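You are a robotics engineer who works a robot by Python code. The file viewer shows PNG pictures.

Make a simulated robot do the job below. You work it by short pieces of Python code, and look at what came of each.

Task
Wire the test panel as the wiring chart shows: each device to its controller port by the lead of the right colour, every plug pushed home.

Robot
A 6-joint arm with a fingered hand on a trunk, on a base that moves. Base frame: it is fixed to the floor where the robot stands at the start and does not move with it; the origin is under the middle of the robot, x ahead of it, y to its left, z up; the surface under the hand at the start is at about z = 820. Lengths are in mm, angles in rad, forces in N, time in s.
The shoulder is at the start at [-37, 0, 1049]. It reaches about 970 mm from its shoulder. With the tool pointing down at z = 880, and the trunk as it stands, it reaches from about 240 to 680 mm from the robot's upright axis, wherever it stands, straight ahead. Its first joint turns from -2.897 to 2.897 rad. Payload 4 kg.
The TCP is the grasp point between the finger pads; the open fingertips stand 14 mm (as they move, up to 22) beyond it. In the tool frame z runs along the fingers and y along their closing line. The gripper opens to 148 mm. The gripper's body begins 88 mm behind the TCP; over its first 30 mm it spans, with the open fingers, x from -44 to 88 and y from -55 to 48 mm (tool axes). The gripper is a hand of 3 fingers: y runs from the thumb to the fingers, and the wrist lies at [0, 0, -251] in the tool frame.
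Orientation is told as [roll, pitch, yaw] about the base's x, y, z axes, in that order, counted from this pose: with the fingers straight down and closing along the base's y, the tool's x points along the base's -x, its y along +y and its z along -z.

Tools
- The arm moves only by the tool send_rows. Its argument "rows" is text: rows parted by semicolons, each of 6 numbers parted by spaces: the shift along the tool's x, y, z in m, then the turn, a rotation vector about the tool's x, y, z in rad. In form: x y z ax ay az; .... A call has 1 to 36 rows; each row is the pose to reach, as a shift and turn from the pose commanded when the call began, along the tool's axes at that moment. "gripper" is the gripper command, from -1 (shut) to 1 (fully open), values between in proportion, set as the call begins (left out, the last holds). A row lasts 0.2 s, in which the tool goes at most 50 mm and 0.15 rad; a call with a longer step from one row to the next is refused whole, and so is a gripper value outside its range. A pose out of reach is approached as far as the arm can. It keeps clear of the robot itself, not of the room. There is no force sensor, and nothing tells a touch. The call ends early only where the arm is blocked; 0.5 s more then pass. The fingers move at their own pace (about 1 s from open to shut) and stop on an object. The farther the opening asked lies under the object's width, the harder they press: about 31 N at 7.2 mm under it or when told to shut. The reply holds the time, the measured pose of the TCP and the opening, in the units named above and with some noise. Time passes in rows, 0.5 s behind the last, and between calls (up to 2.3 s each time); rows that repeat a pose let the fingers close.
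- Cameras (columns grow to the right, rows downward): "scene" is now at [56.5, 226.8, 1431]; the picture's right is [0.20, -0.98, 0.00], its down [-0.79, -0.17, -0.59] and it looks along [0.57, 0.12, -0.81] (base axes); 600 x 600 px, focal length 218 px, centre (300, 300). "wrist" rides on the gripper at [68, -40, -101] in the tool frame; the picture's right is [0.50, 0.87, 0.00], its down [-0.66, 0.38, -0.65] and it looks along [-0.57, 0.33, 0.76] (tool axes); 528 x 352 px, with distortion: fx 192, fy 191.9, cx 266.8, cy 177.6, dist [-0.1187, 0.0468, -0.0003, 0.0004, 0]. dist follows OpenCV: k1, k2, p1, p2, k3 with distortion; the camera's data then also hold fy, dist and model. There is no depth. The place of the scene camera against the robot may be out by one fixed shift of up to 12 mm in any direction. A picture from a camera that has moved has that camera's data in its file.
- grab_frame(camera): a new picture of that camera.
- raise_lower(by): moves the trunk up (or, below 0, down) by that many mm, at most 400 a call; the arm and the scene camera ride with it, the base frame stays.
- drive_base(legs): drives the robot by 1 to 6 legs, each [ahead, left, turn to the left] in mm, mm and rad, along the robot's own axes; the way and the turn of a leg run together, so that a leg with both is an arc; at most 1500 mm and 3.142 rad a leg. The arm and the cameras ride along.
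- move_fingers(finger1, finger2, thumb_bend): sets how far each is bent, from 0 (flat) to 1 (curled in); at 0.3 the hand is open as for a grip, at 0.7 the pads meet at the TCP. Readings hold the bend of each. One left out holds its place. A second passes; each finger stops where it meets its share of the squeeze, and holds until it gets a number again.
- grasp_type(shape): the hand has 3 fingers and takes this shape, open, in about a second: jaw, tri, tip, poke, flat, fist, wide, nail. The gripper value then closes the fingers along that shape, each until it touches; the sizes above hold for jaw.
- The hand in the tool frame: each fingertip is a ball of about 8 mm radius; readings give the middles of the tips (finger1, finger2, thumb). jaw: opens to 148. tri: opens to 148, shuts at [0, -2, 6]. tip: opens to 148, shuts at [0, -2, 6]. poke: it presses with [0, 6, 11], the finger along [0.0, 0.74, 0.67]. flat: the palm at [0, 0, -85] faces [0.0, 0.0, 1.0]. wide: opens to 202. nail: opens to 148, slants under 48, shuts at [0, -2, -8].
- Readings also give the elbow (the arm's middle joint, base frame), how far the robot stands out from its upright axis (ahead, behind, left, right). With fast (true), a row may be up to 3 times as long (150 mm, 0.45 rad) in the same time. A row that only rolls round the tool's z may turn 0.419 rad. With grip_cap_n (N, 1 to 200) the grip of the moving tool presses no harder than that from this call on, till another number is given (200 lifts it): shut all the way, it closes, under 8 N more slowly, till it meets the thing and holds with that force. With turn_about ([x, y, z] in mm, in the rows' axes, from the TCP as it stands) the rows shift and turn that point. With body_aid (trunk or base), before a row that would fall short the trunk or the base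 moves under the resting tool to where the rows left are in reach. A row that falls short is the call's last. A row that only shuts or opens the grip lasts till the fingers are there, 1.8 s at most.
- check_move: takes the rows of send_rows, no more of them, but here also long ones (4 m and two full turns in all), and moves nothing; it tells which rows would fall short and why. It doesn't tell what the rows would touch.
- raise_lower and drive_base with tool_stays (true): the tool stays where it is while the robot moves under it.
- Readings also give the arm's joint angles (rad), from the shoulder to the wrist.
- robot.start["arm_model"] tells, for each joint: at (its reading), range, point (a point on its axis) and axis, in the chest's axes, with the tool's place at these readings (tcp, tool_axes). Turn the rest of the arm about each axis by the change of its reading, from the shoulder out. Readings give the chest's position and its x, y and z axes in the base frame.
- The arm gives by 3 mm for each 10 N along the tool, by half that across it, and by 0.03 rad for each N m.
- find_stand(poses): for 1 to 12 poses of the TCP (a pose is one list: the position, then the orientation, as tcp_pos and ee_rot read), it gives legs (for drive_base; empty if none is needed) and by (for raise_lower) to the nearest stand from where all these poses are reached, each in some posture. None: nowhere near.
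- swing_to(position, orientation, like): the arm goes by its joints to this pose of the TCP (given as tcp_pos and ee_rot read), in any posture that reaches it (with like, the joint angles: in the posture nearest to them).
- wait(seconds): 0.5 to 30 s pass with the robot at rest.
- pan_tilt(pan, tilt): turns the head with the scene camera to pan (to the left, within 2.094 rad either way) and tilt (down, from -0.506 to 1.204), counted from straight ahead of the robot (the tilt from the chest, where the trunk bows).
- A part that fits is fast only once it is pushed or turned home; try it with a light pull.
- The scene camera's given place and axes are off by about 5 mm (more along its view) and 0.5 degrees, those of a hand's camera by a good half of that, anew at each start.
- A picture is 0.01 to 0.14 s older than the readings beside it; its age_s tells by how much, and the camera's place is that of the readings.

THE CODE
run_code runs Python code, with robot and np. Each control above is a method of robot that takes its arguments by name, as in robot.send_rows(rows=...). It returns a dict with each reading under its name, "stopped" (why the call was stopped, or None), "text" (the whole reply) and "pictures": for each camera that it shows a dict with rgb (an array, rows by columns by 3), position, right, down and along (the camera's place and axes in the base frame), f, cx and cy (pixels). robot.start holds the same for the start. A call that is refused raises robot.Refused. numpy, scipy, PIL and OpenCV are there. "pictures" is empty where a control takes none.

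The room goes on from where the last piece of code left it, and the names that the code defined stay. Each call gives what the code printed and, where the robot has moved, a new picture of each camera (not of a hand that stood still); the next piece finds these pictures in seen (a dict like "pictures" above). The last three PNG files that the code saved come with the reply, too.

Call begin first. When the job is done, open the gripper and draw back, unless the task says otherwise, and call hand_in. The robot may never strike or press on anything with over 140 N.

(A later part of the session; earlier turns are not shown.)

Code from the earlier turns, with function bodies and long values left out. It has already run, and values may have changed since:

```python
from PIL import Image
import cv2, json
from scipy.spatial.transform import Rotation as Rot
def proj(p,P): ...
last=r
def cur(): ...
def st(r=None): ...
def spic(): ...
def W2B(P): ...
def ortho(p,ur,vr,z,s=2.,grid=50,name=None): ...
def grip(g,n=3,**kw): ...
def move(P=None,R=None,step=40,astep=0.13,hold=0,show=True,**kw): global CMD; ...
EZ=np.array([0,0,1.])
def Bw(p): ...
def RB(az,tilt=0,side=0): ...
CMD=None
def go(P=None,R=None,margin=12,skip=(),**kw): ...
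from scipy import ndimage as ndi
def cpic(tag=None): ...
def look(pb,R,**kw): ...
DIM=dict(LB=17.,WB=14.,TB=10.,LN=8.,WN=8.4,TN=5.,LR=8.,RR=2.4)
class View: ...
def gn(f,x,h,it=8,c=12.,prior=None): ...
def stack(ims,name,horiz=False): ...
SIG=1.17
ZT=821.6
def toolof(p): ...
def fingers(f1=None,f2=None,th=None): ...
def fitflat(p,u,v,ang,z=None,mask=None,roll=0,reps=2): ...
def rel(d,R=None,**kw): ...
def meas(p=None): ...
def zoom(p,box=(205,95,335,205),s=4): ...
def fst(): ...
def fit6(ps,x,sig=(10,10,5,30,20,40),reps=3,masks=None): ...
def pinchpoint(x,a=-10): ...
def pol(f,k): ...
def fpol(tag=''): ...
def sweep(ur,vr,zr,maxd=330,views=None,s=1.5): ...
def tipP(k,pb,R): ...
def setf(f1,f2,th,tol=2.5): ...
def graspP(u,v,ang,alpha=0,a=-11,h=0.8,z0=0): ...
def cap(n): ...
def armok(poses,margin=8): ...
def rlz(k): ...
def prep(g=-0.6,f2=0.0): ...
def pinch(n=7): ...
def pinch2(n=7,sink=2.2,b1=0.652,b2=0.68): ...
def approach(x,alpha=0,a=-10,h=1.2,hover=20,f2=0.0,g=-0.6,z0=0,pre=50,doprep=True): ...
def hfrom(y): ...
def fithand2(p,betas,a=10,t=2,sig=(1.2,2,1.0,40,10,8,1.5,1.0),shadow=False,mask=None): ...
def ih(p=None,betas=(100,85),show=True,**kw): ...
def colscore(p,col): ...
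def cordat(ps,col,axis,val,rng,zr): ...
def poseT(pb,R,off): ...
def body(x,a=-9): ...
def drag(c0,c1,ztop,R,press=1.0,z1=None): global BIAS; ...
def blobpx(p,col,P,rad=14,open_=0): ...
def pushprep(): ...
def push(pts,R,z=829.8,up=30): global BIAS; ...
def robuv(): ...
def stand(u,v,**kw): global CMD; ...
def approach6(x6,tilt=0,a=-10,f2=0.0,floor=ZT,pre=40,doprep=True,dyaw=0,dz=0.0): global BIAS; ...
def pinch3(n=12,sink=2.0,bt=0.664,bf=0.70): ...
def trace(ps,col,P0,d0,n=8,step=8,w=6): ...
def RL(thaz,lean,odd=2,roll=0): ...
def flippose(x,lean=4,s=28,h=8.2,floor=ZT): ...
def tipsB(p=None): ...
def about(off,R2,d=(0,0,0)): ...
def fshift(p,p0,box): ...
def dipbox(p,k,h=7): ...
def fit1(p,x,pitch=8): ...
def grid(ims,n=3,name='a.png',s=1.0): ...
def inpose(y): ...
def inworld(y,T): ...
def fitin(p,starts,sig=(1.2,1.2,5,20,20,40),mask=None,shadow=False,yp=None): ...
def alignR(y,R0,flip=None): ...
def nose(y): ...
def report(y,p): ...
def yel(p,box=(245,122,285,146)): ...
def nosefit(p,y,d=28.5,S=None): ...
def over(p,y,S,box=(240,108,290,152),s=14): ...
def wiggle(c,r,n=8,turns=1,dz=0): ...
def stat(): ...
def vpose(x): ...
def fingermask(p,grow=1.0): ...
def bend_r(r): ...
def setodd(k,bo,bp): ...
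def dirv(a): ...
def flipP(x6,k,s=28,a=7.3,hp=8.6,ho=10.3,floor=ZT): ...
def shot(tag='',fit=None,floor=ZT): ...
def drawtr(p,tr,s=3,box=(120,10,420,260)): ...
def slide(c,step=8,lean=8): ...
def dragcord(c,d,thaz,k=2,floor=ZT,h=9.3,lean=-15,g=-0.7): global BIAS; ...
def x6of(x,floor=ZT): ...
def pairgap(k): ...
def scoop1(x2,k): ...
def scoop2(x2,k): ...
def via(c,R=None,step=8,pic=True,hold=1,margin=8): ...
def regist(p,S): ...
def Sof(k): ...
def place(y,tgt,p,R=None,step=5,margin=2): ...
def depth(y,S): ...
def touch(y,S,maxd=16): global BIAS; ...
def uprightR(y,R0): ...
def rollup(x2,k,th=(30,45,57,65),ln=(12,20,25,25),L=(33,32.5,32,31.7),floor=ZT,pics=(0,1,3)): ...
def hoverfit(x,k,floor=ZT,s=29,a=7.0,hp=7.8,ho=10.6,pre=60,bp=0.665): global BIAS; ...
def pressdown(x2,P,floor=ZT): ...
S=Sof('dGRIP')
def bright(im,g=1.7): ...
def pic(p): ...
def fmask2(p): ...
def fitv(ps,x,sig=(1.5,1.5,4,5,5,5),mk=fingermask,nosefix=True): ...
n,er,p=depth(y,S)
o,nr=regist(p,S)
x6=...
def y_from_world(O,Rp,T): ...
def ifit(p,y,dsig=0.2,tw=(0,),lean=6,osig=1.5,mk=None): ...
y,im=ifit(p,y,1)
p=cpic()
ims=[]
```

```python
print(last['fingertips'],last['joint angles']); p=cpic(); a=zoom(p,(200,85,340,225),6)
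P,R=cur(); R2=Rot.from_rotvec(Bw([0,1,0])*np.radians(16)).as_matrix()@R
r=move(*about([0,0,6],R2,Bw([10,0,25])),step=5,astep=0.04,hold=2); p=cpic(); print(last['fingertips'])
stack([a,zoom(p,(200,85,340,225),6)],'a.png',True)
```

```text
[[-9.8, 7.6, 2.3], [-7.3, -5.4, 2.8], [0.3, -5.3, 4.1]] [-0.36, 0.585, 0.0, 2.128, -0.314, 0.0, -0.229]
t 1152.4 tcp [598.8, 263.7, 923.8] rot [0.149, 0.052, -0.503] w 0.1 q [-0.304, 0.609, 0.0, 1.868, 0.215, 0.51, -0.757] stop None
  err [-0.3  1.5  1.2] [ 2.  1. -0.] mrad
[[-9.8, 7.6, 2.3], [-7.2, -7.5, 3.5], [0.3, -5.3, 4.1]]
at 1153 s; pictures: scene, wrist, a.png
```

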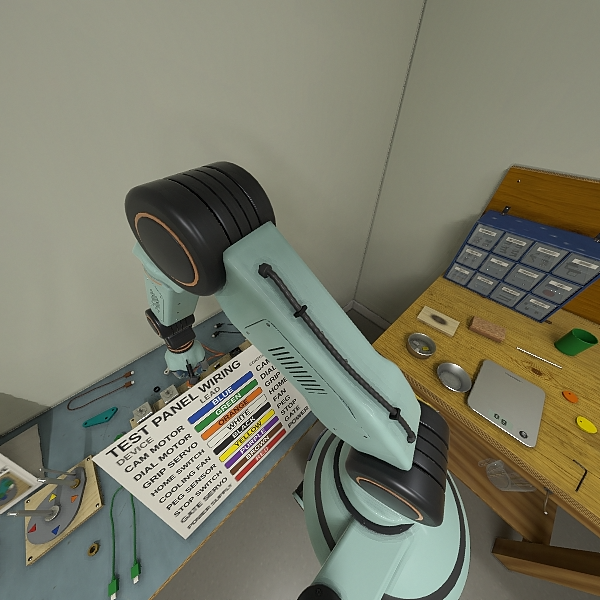

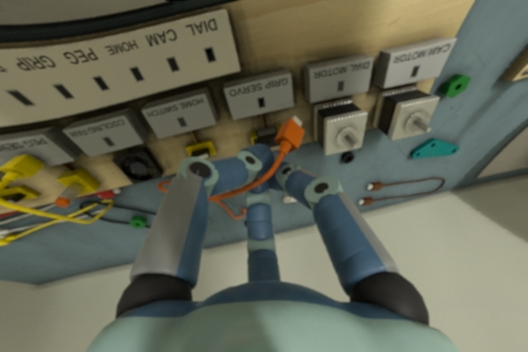

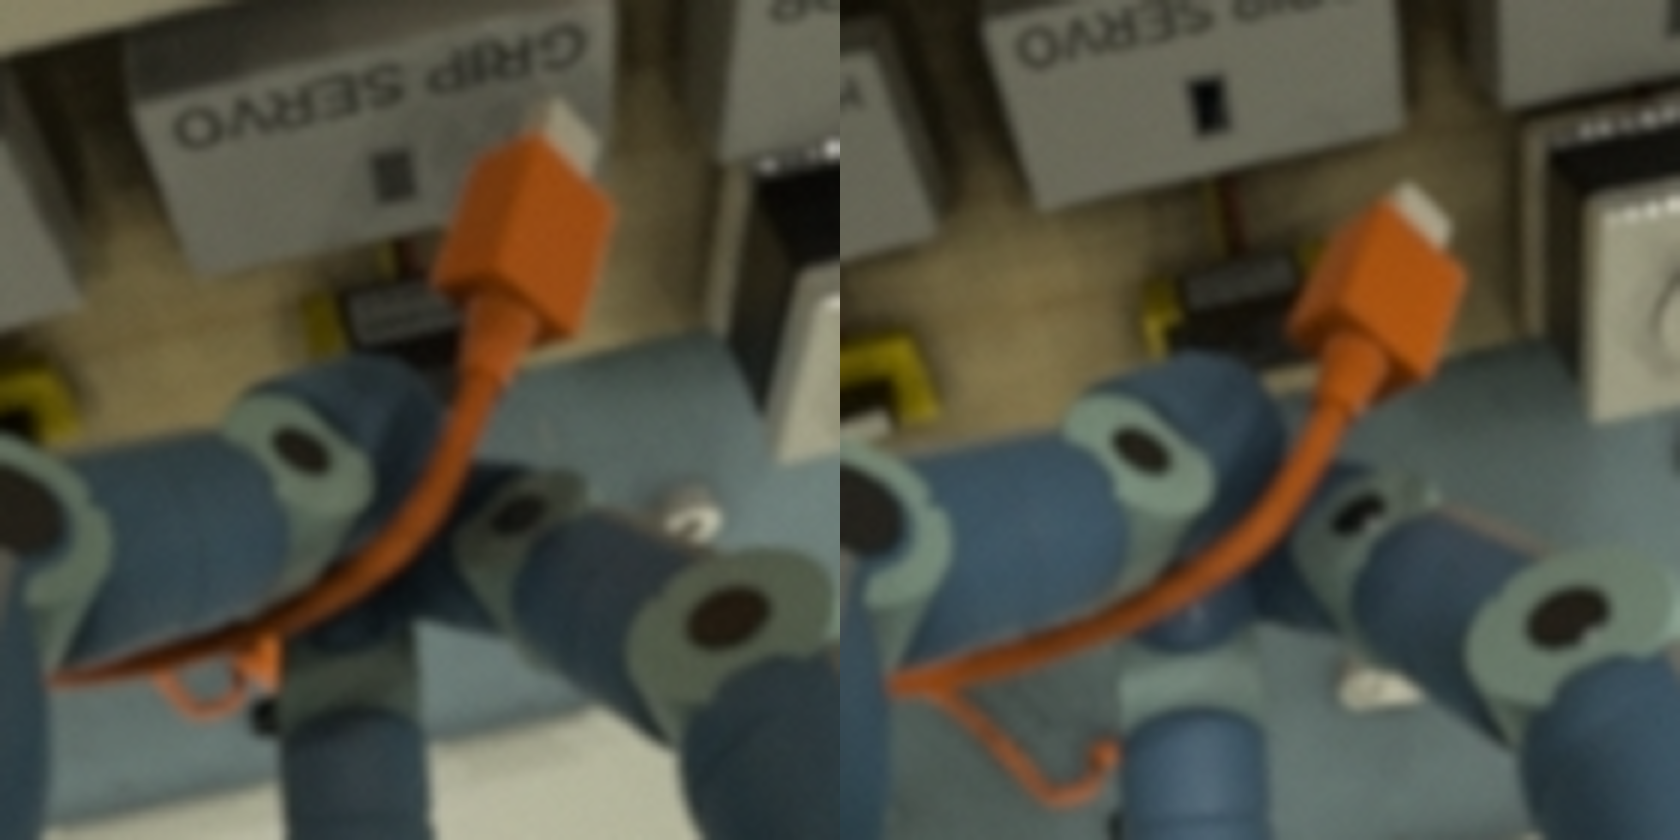

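```python
ims=[]
R=RB(-50,0)
via([700,140,925],R,pic=False); via([752,100,900],R); via([754,92,ZT+35],step=6,margin=3); via([755,80,ZT+16],step=3,margin=2)
grip(-0.45,4,grip_cap_n=200); rel([0,0,50],step=8,show=False); grip(0.1,2); p=look([775,80,910],RB(0,0))
grid(ims,3); ortho(p,(690,880),(-100,200),824,s=4,grid=20,name='b.png')
```

```text
at 1168 s; pictures: scene, wrist, a.png, b.png
```

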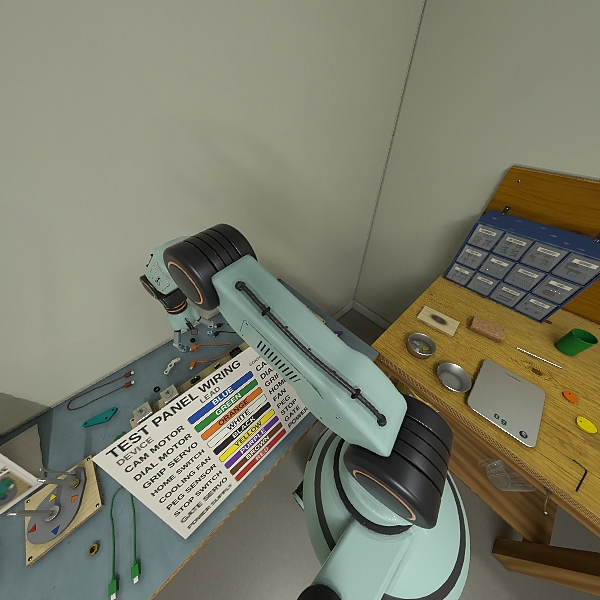

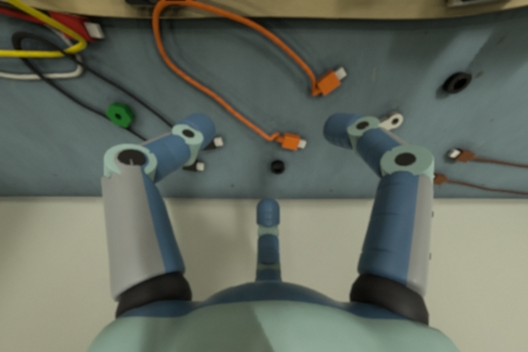

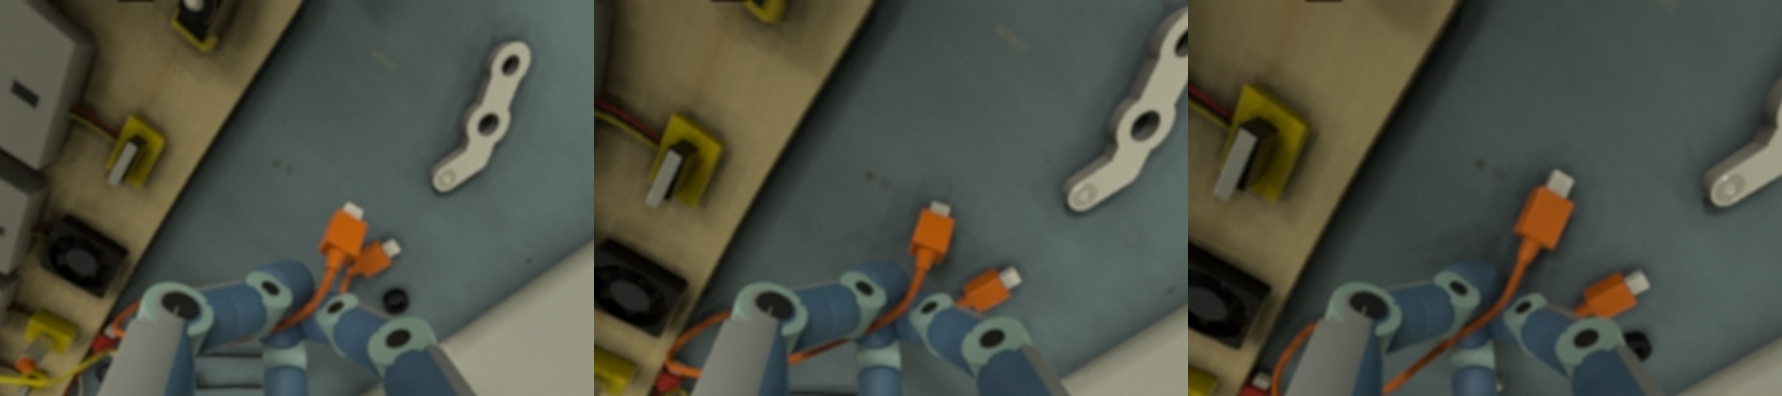

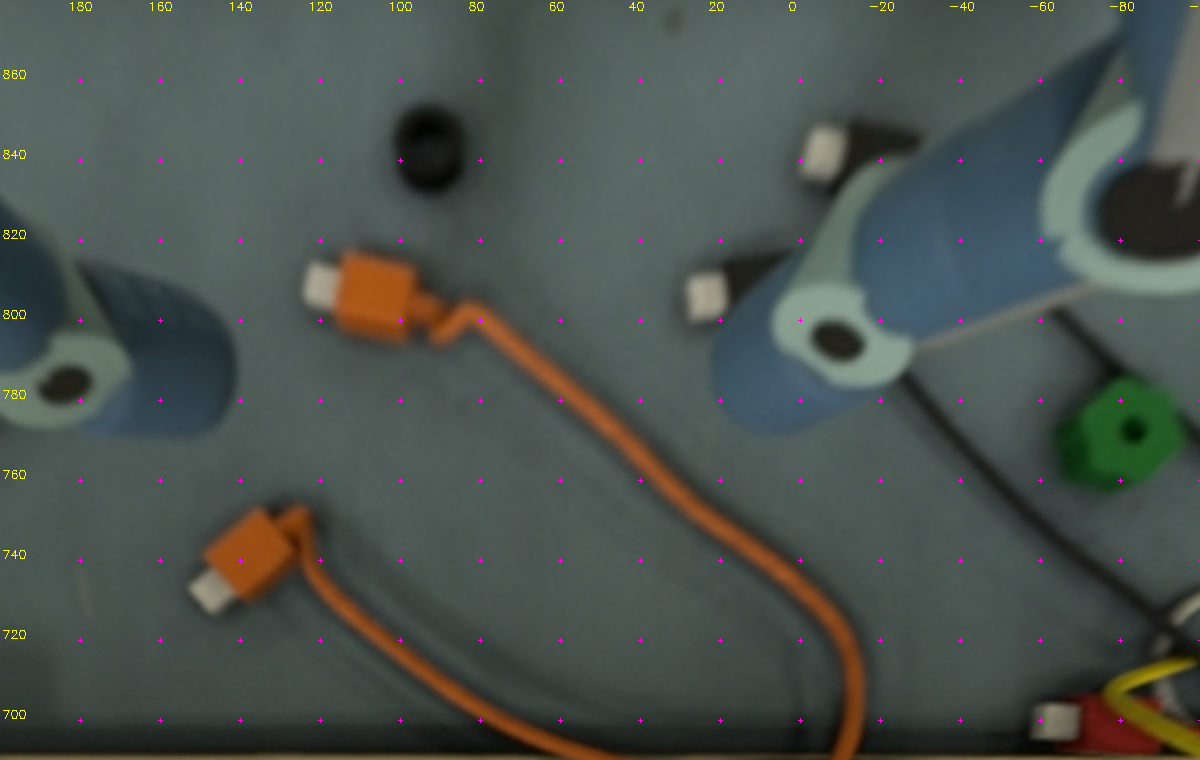

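```python
ims=[]; S=Sof('dPEG'); R=RL(-100,0,2)
grip(-0.65,3,grip_cap_n=200)
go(poseT(S+[0,0,110],R,[0,0,6]),R,show=False); go(poseT(S+[0,0,60],R,[0,0,6]),R,hold=2,show=False,margin=5); BIAS=meas()[0]-CMD[0]
go(poseT(S+[0,0.7,30],R,[0,0,6])-BIAS,R,step=6,hold=2,show=False,margin=3); p=cpic(); pic(p); BIAS=meas()[0]-CMD[0]
grip(-0.96,4); p=cpic(); pic(p); print(last['fingertips'],last['width'])
for k in range(9):
    rel([0,0,-1.6],hold=1,show=False); p=cpic(); Pt,Rt=meas(p); er=W2B(Pt-CMD[0]-BIAS); print(np.round(W2B(Pt+Rt@[0,0,6])-S,1),np.round(er,1),last['fingertips']); pic(p)
    if er[2]>7: break
grid(ims,4)
```

```text
[[6.7, 3.9, 5.6], [-6.5, 5.3, 5.7], [-0.1, -8.7, 5.9]] 2.9
[ 0.7 -0.5 29.8] [ 0.  -0.   1.3] [[7.3, 4.7, 5.3], [-8.1, 4.4, 5.9], [-0.1, -8.7, 5.9]]
[-0.1  0.1 28.4] [-0.7  0.6  1.5] [[8.0, 4.8, 4.4], [-8.1, 4.4, 5.9], [-0.1, -8.7, 5.9]]
[-0.6  0.6 27.4] [-1.3  1.1  2.1] [[8.0, 4.8, 4.4], [-6.6, 5.6, 6.0], [-0.1, -8.7, 5.9]]
[ 0.7 -0.5 26.7] [ 0.  -0.1  3. ] [[7.4, 4.5, 6.5], [-8.1, 5.3, 5.7], [-0.1, -8.7, 5.9]]
[ 1.  -0.1 26.1] [0.3 0.4 4.1] [[7.4, 4.5, 6.5], [-8.1, 5.3, 5.7], [-0.1, -8.7, 5.9]]
[ 0.8  0.2 24.4] [0.2 0.6 4. ] [[9.4, 6.1, 6.9], [-8.2, 4.8, 4.6], [0.2, -8.5, 5.6]]
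[ 1.7  0.3 23.5] [1.  0.8 4.6] [[9.4, 6.1, 6.9], [-6.5, 5.2, 4.9], [-0.5, -9.8, 6.0]]
[ 2.2  0.5 22.5] [1.5 1.  5.2] [[10.0, 6.3, 6.1], [-6.5, 5.2, 4.9], [0.4, -9.9, 7.4]]
[ 1.3 -0.3 22. ] [0.7 0.1 6.4] [[9.6, 5.3, 6.3], [-7.1, 3.7, 5.8], [0.4, -9.9, 7.4]]
at 1181 s; pictures: scene, wrist, a.png
```

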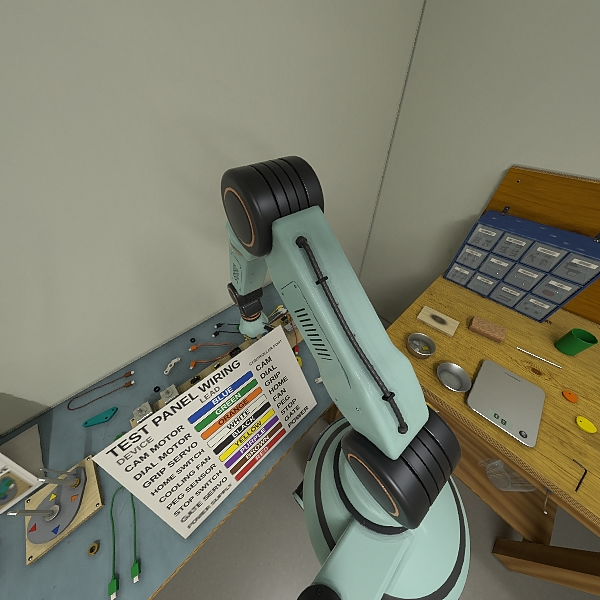

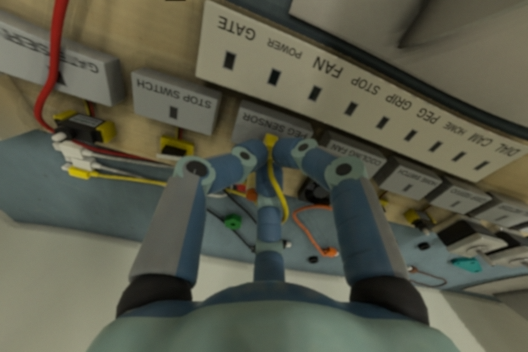

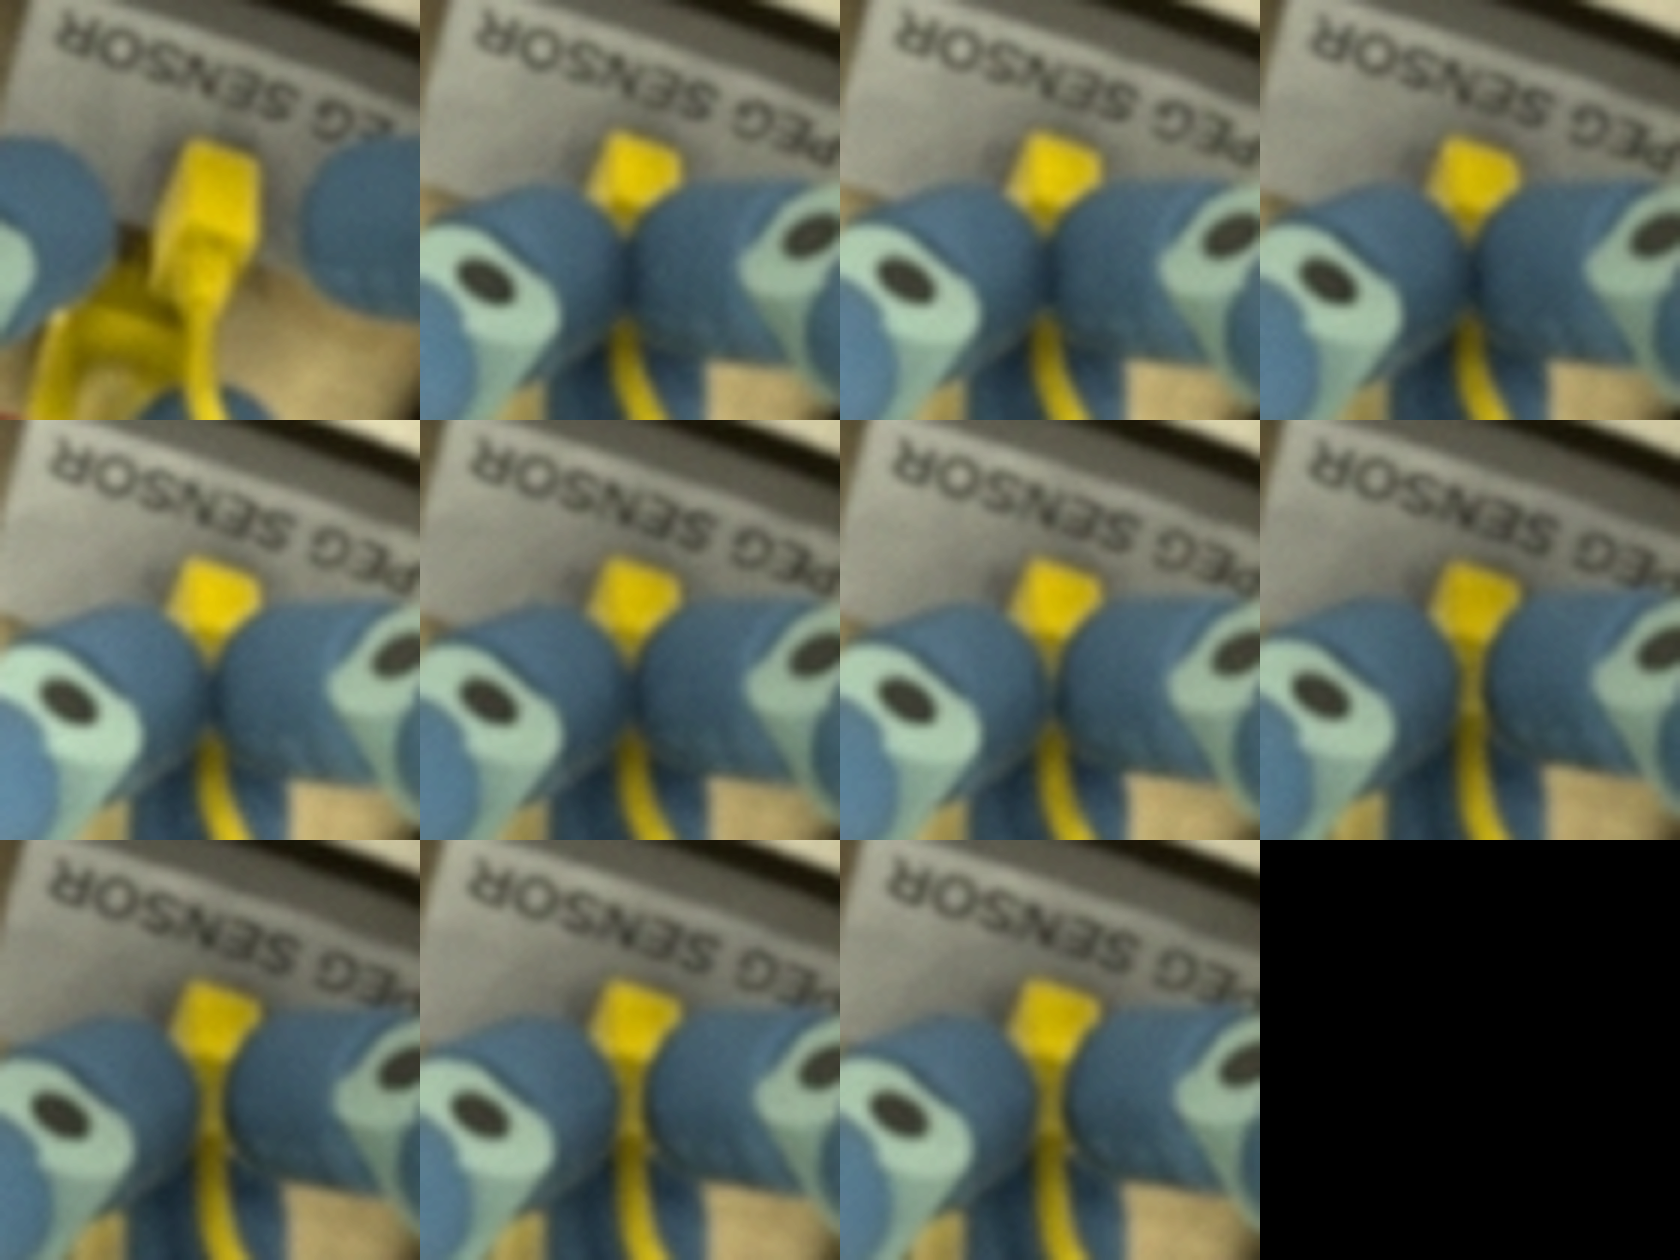

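```python
ims=[]
rel([0,0,5.5],step=3,hold=1,show=False)
for k in range(4):
    rel([0,0,1.3],hold=1,show=False); p=cpic(); Pt,Rt=meas(p); er=W2B(Pt-CMD[0]-BIAS); print(np.round(W2B(Pt+Rt@[0,0,6])-S,1),np.round(er,1),last['fingertips']); pic(p)
    if er[2]<-1.2: break
d=W2B(Pt+Rt@[0,0,6])[2]-S[2]-er[2]
rel([0,0,15.5-d],step=2,hold=1,show=False); p=cpic(); Pt,Rt=meas(p); print(np.round(W2B(Pt+Rt@[0,0,6])-S,1),np.round(W2B(Pt-CMD[0]-BIAS),1)); pic(p)
def release(up=70):
    rel([0,0,7],step=3,show=False); grip(-0.6,3,grip_cap_n=200); rel([0,0,18],step=6,show=False); grip(-0.15,2); rel([0,0,up-18],step=12,hold=1,show=False)
release(); pic(cpic()); grid(ims,3)
```

```text
[ 1.   1.2 23.6] [0.4 1.6 1.1] [[10.3, 5.8, 7.1], [-8.1, 5.4, 6.6], [0.4, -9.9, 7.4]]
[ 0.7  1.4 23.5] [ 0.1  1.9 -0.2] [[9.7, 6.2, 7.1], [-8.1, 5.4, 6.6], [0.4, -9.9, 7.4]]
[-0.2 -0.6 24.7] [-0.8 -0.1 -0.3] [[9.7, 6.2, 7.1], [-8.7, 4.6, 6.4], [0.4, -9.9, 7.4]]
[ 0.8 -0.5 25.8] [ 0.2  0.  -0.6] [[9.7, 6.2, 7.1], [-8.7, 4.6, 6.4], [0.4, -9.9, 7.4]]
[ 0.3  1.  21.9] [-0.4  1.5  6.4]
at 1191 s; pictures: scene, wrist, a.png
```

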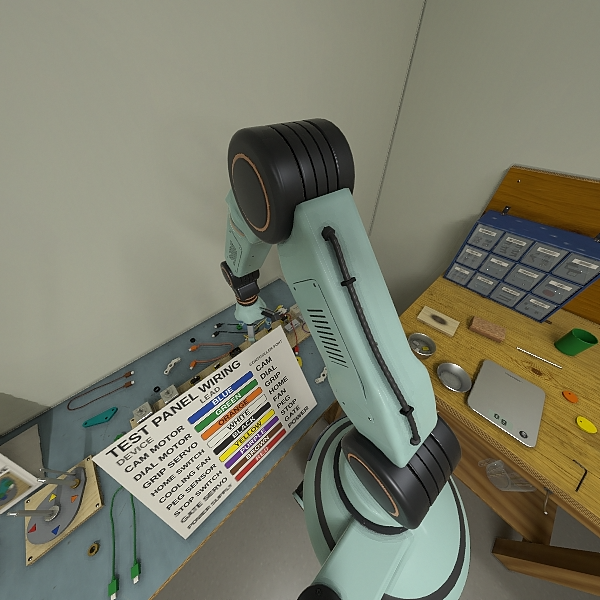

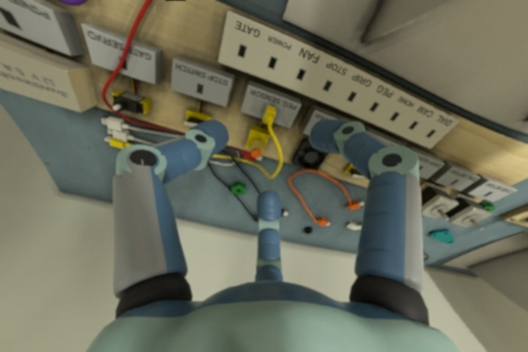

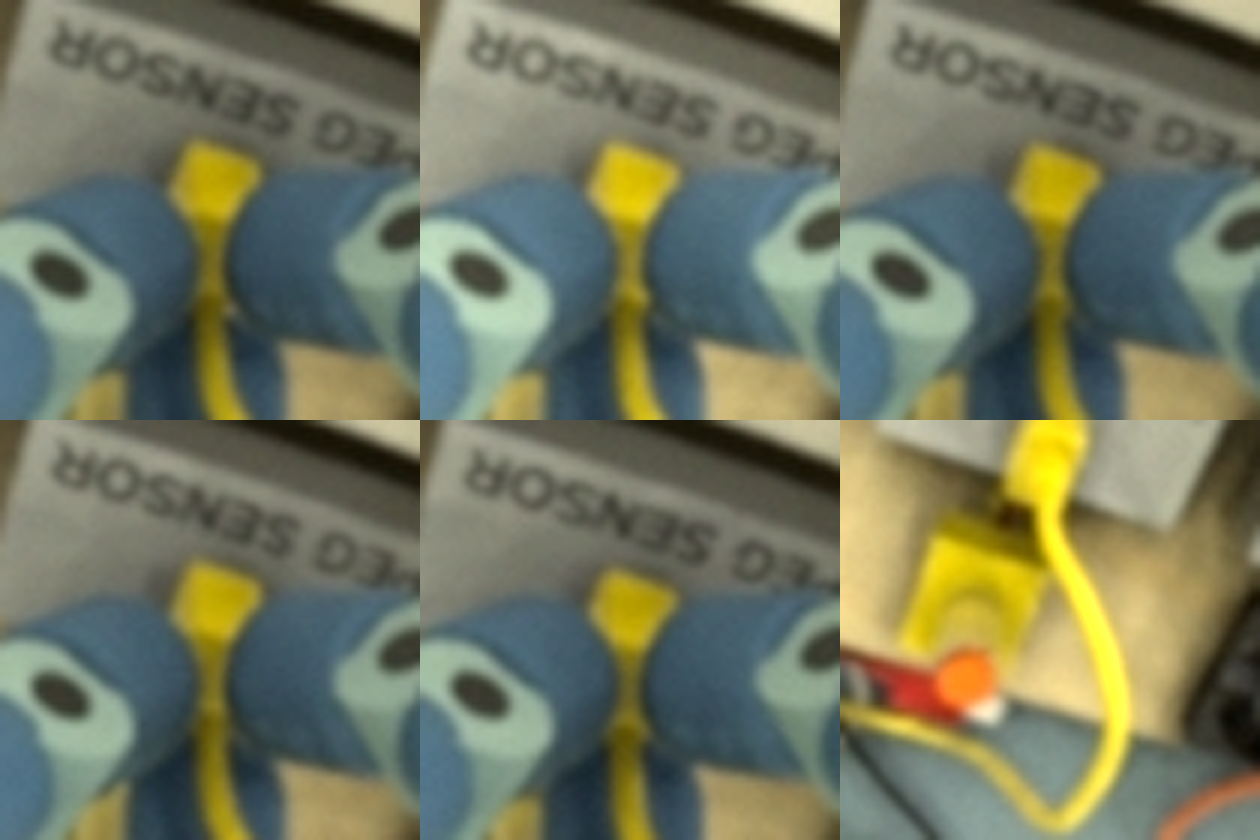

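```python
import inspect
st()
ps=[]
p1=look([720,60,1010],RB(0,0)); ps.append(p1)
im=ortho(p1,(540,900),(-200,300),ZT+3,s=2.2,name='a.png')
sp=spic(); Image.fromarray(sp['rgb']).resize((1000,1000)).save('b.png')
print(last['arm joints'] if 'arm joints' in last else last.keys())
```

```text
t 1190.8 tcp [624.1, 43.5, 951.5] rot [-0.002, 0.005, 0.009] w 62.8 q [0.082, 0.504, 0.0, 1.946, 0.007, 0.623, -1.48] stop None
dict_keys(['stopped', 'text', 't', 'tcp_pos', 'ee_rot', 'width', 'shape', 'bend', 'fingertips', 'joint angles', 'elbow', "joints allow a turn about the tool's z of", 'trunk travel left (down, up)', 'robot x, y, heading', 'stands out', 'chest position', 'chest axes', 'head pan, tilt', 'pictures'])
at 1193 s; pictures: scene, wrist, a.png, b.png
```

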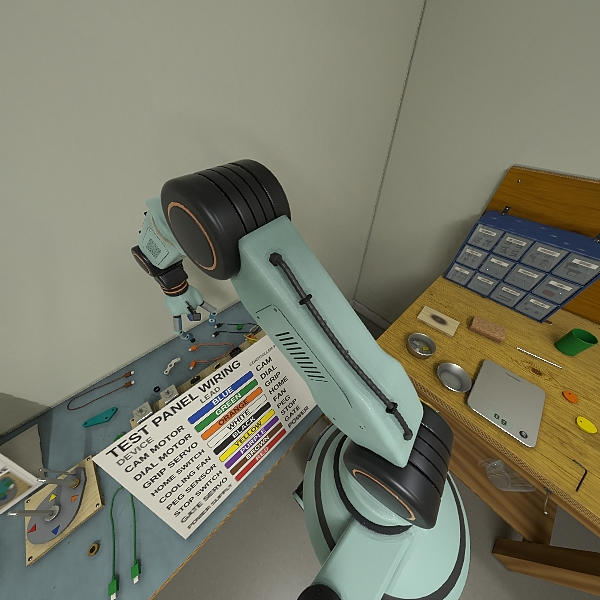

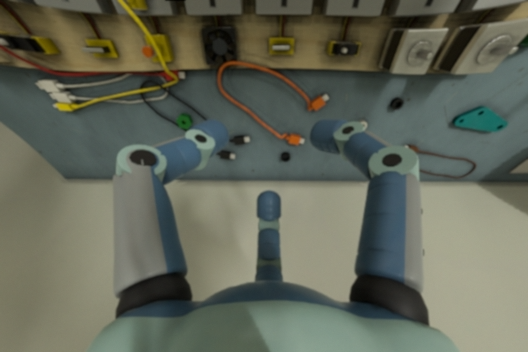

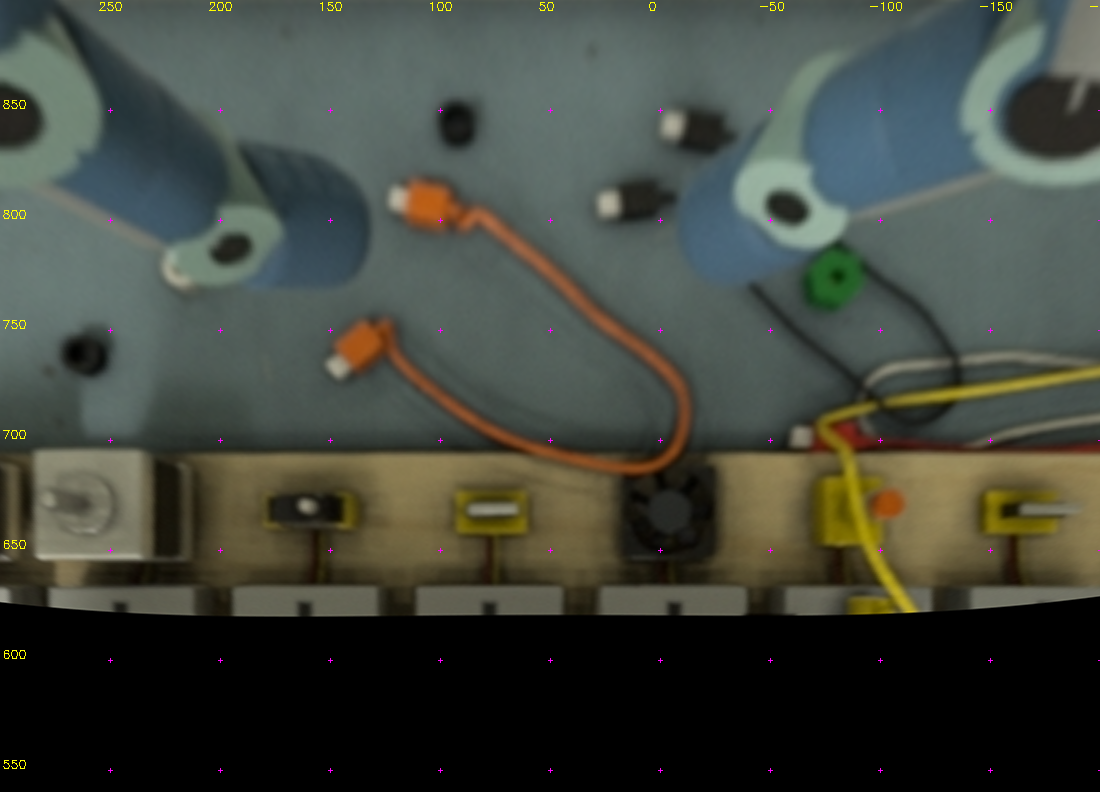

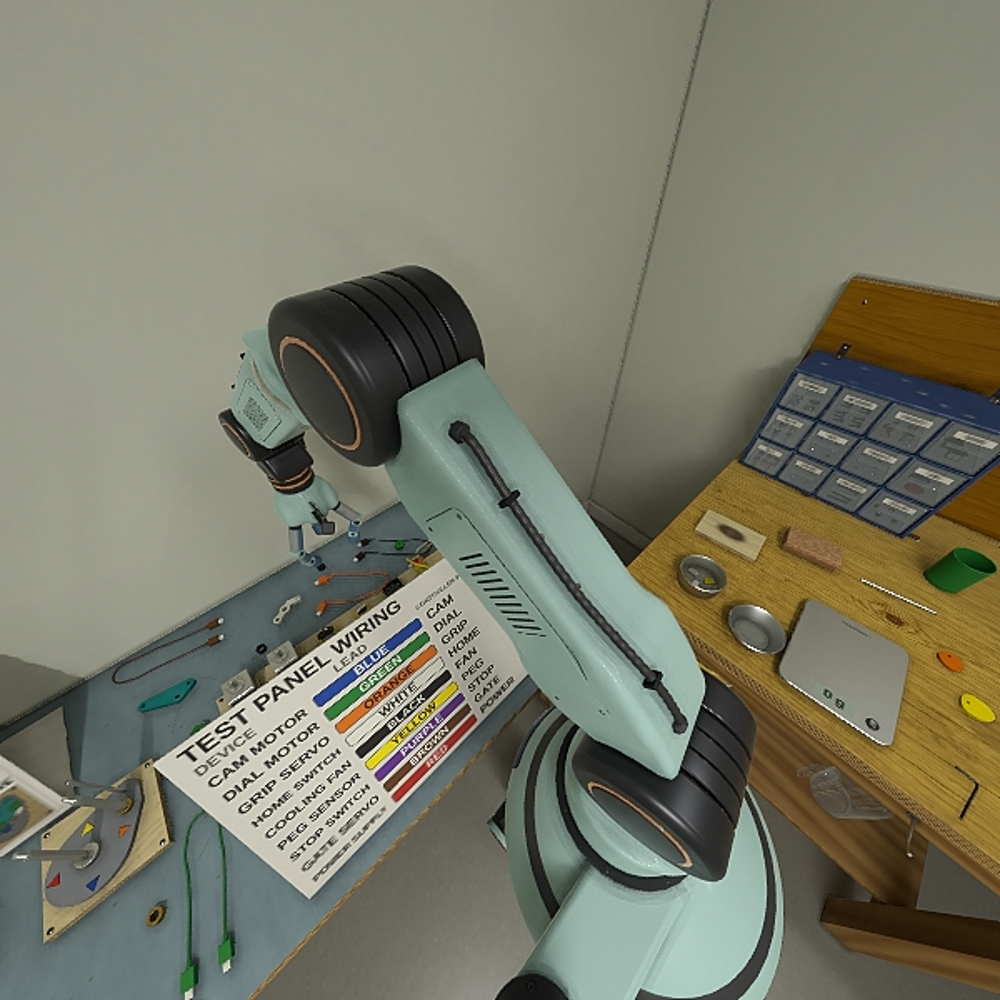

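```python
ims=[]; k=0
x2,P=hoverfit((807,113,80),k)
p=shot('hover')
ims[0]=cv2.resize(ims[0],(550,450)); grid(ims,2)
print(last['joint angles'])
```

```text
fit [805.4 113.2  77.8] 5.7
hover [17.3 13.6 13.3] [0.57, 0.66, 0.66] 
[-0.168, 1.093, 0.0, 1.087, 0.079, 0.866, -0.194]
at 1199 s; pictures: scene, wrist, a.png
```

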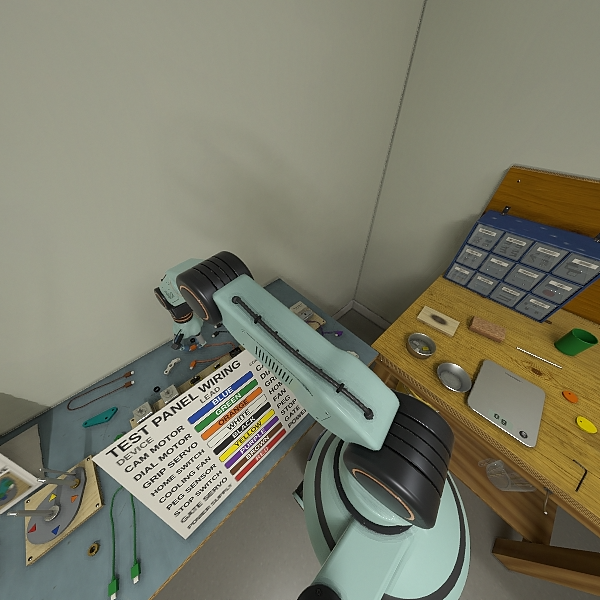

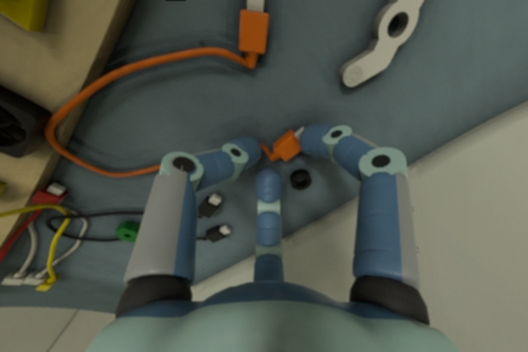

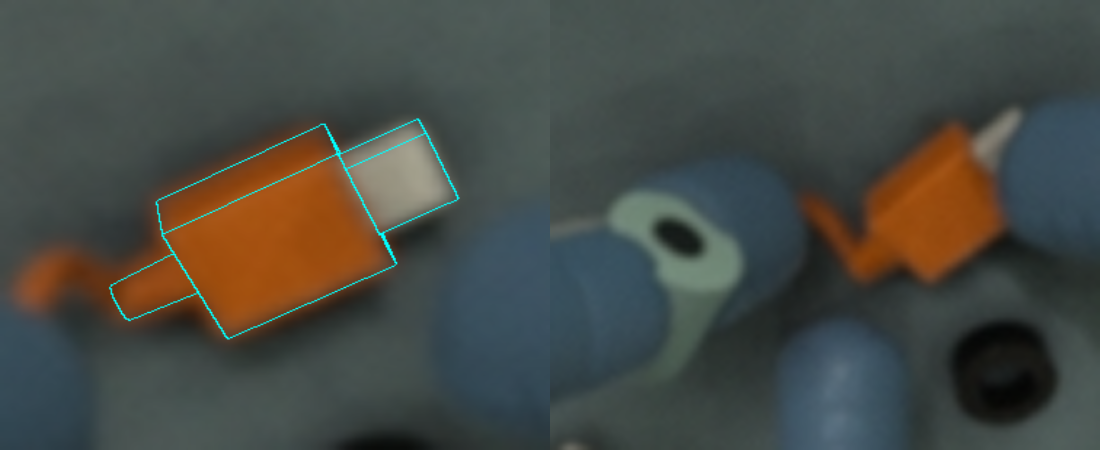

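```python
p=cpic(); x3,e,im=fitflat(p,*x2,mask=fingermask(p),reps=3); print(x3,e)
T=tipsB(p); dv=dirv(x3[2]); print(np.round((T[:,:2]-x3[:2])@dv[:2],1),np.round((T[:,:2]-x3[:2])@np.array([-dv[1],dv[0]]),1))
rel([0,0,30],show=False,hold=1); pa=cpic()
pb=look([800,60,880],RB(30,0)); 
pc=look([770,120,885],RB(-90,0))
def zat(p,c,r=45,s=5):
    q=proj(p,Bw(c)).astype(int); x0=int(np.clip(q[0]-r,0,528-2*r)); y0=int(np.clip(q[1]-r,0,352-2*r)); return zoom(p,(x0,y0,x0+2*r,y0+2*r),s)
grid([zat(q,[800,90,826],35,6) for q in (pa,pb,pc)],3)
print(trace([pa,pb,pc],'orange',[800,88,826],[-0.3,-1,0],n=10,step=5,w=7).round(1))
```

```text
[806.  114.4  94. ] 7.088004953624502
[  7.3 -35.1 -26.8] [-3.2 -5.6 21.2]
[[803.1  87.1 823.2   3.    0.6]
 [800.7  82.6 820.6   3.    0.5]
 [796.9  78.  822.7   2.    0.5]
 [795.3  73.  820.1   2.    0.3]
 [791.9  69.4 818.5   2.    0.1]
 [789.3  65.3 817.1   2.    0.1]
 [786.7  61.2 815.8   2.    0.1]
 [784.1  57.2 814.4   1.    0.7]
 [781.4  53.2 813.    1.    0.7]
 [778.6  49.4 811.5   1.    0.6]]
at 1206 s; pictures: scene, wrist, a.png
```

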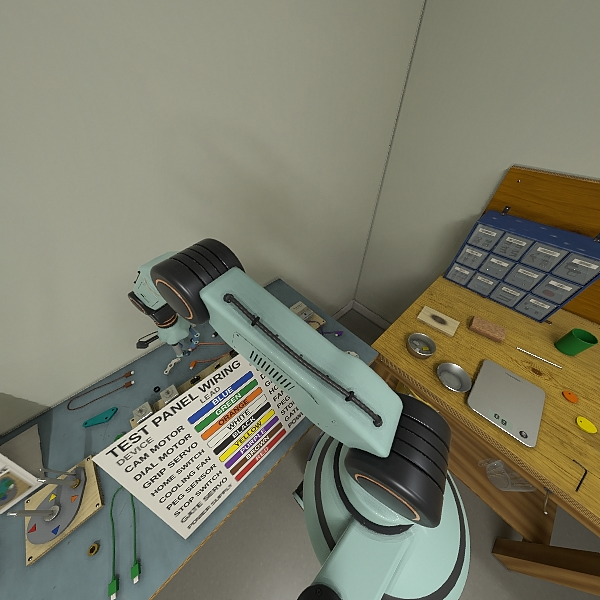

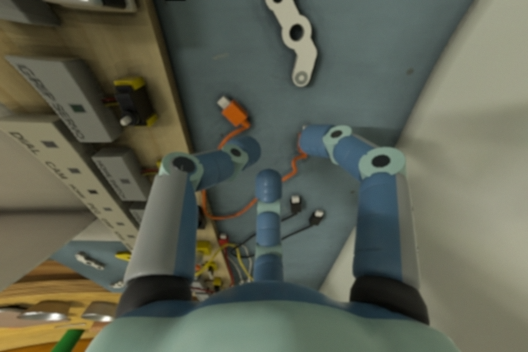

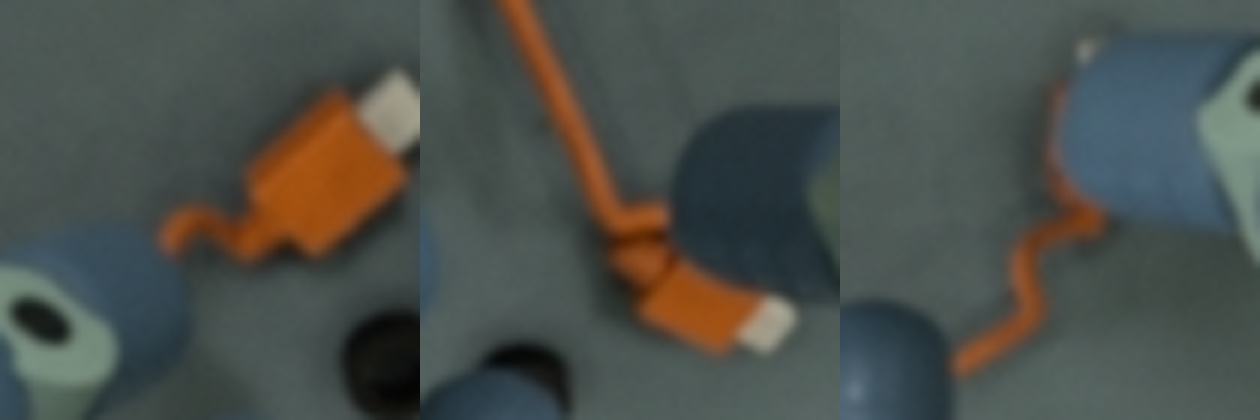

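```python
x,e,im=fitflat(pc,735,144,130,mask=fingermask(pc),reps=3); print(x,e)
H=x[:2]-26*dirv(x[2])[:2]
def arcpt(H,a,r=20,o=14.5,sg=1): return H+r*dirv(a)[:2]+o*dirv(a+90*sg)[:2]
pts=[arcpt(H,x[2],20,18)]+[arcpt(H,a) for a in np.linspace(x[2],38,6)]
print(np.round(pts,1))
dragcord(pts[0],np.diff(pts,axis=0),80,k=0,h=8.8)
p=look([750,110,885],RB(-60,0))
ortho(p,(680,860),(0,240),ZT+4,s=4,grid=20,name='a.png')
```

```text
[733.2 141.5 129.5] 5.168220228224738
[[723.1 125.4]
 [725.8 127.6]
 [729.  134.8]
 [734.2 140.6]
 [741.  144.5]
 [748.7 146.1]
 [756.5 145.2]]
tip [723.4 123.9   9.7]
at 1218 s; pictures: scene, wrist, a.png
```

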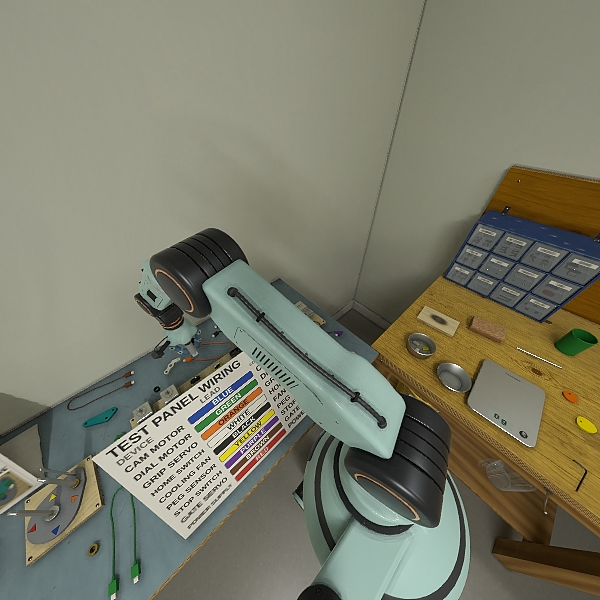

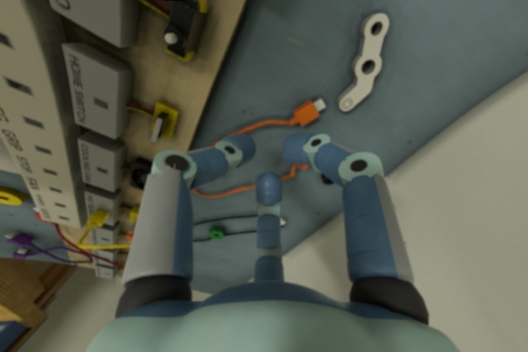

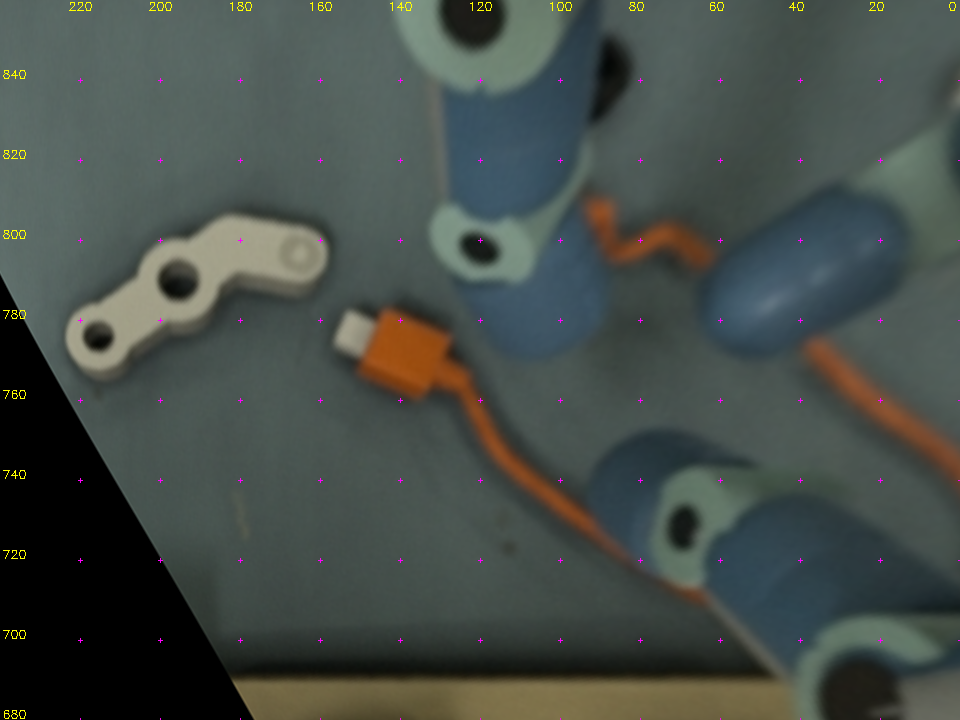

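```python
ims=[]; k=0
x2,P=hoverfit((776,147,66),k,s=28)
x6=pressdown(x2,P)
setodd(k,None,0.69); shot('pair gap %s'%pairgap(k),fit=x6)
grid(ims,3)
```

```text
fit [774.6 148.   66.8] 5.5
resid [-0.7  0.2 -6.3]
down h [12.3  9.4  9.2] slide 1.3 pitch -2 tips along [  8.8 -30.1 -30.9]
pair gap 19.3 [13.3 10.   8. ] [0.57, 0.69, 0.69] [775.2 148.  825.8  72.4  -3.1  -3.3]
at 1225 s; pictures: scene, wrist, a.png
```

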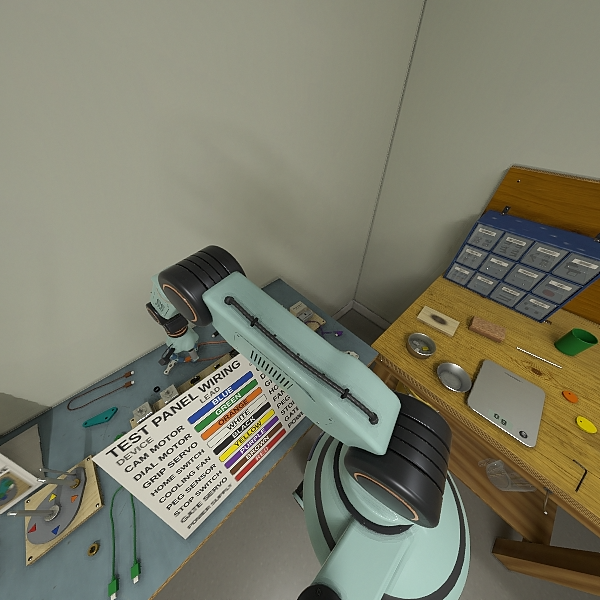

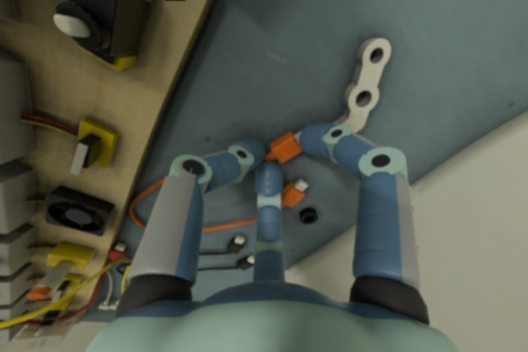

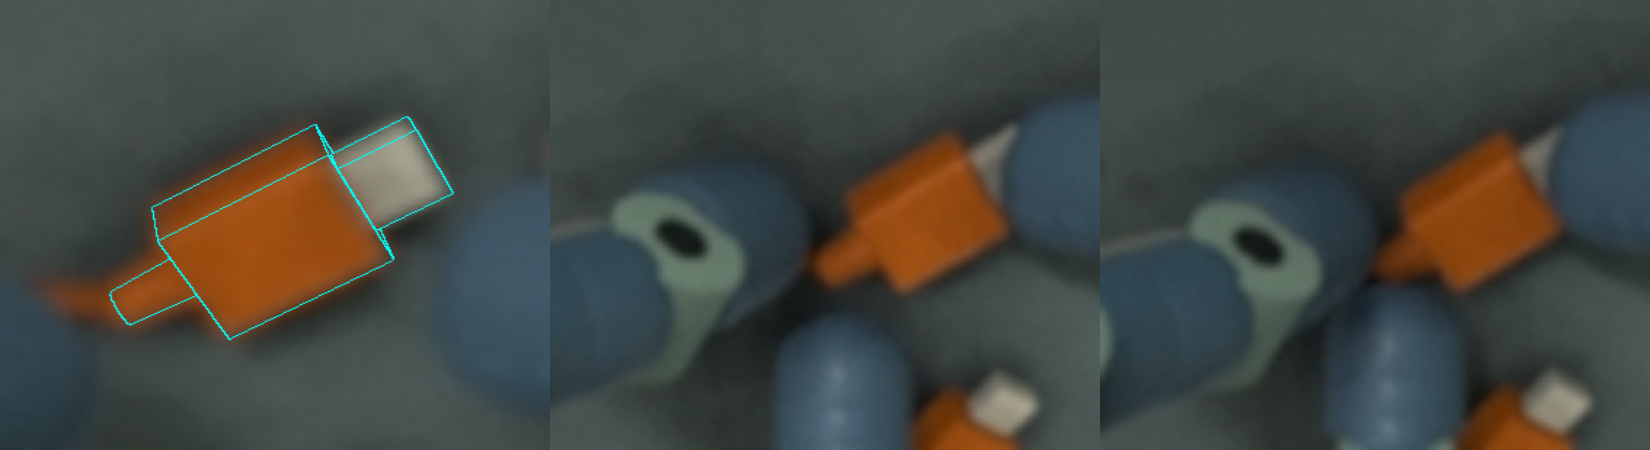

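```python
ims=[]
setodd(k,None,0.66); rel([0,0,10],step=3,show=False)
x2,P=hoverfit((775,148,70),k,s=28,pre=0)
fingers(None,0.63,None); shot('hover')
x6=pressdown(x2,P)
grid(ims,3)
```

```text
fit [774.5 146.8  70.6] 5.1
hover [18.1 14.1 15.2] [0.57, 0.63, 0.66] 
resid [-2.2  0.1 -7.4]
down h [11.9  9.3 10.4] slide -0.6 pitch 4 tips along [  9.2 -33.3 -30.8]
at 1234 s; pictures: scene, wrist, a.png
```

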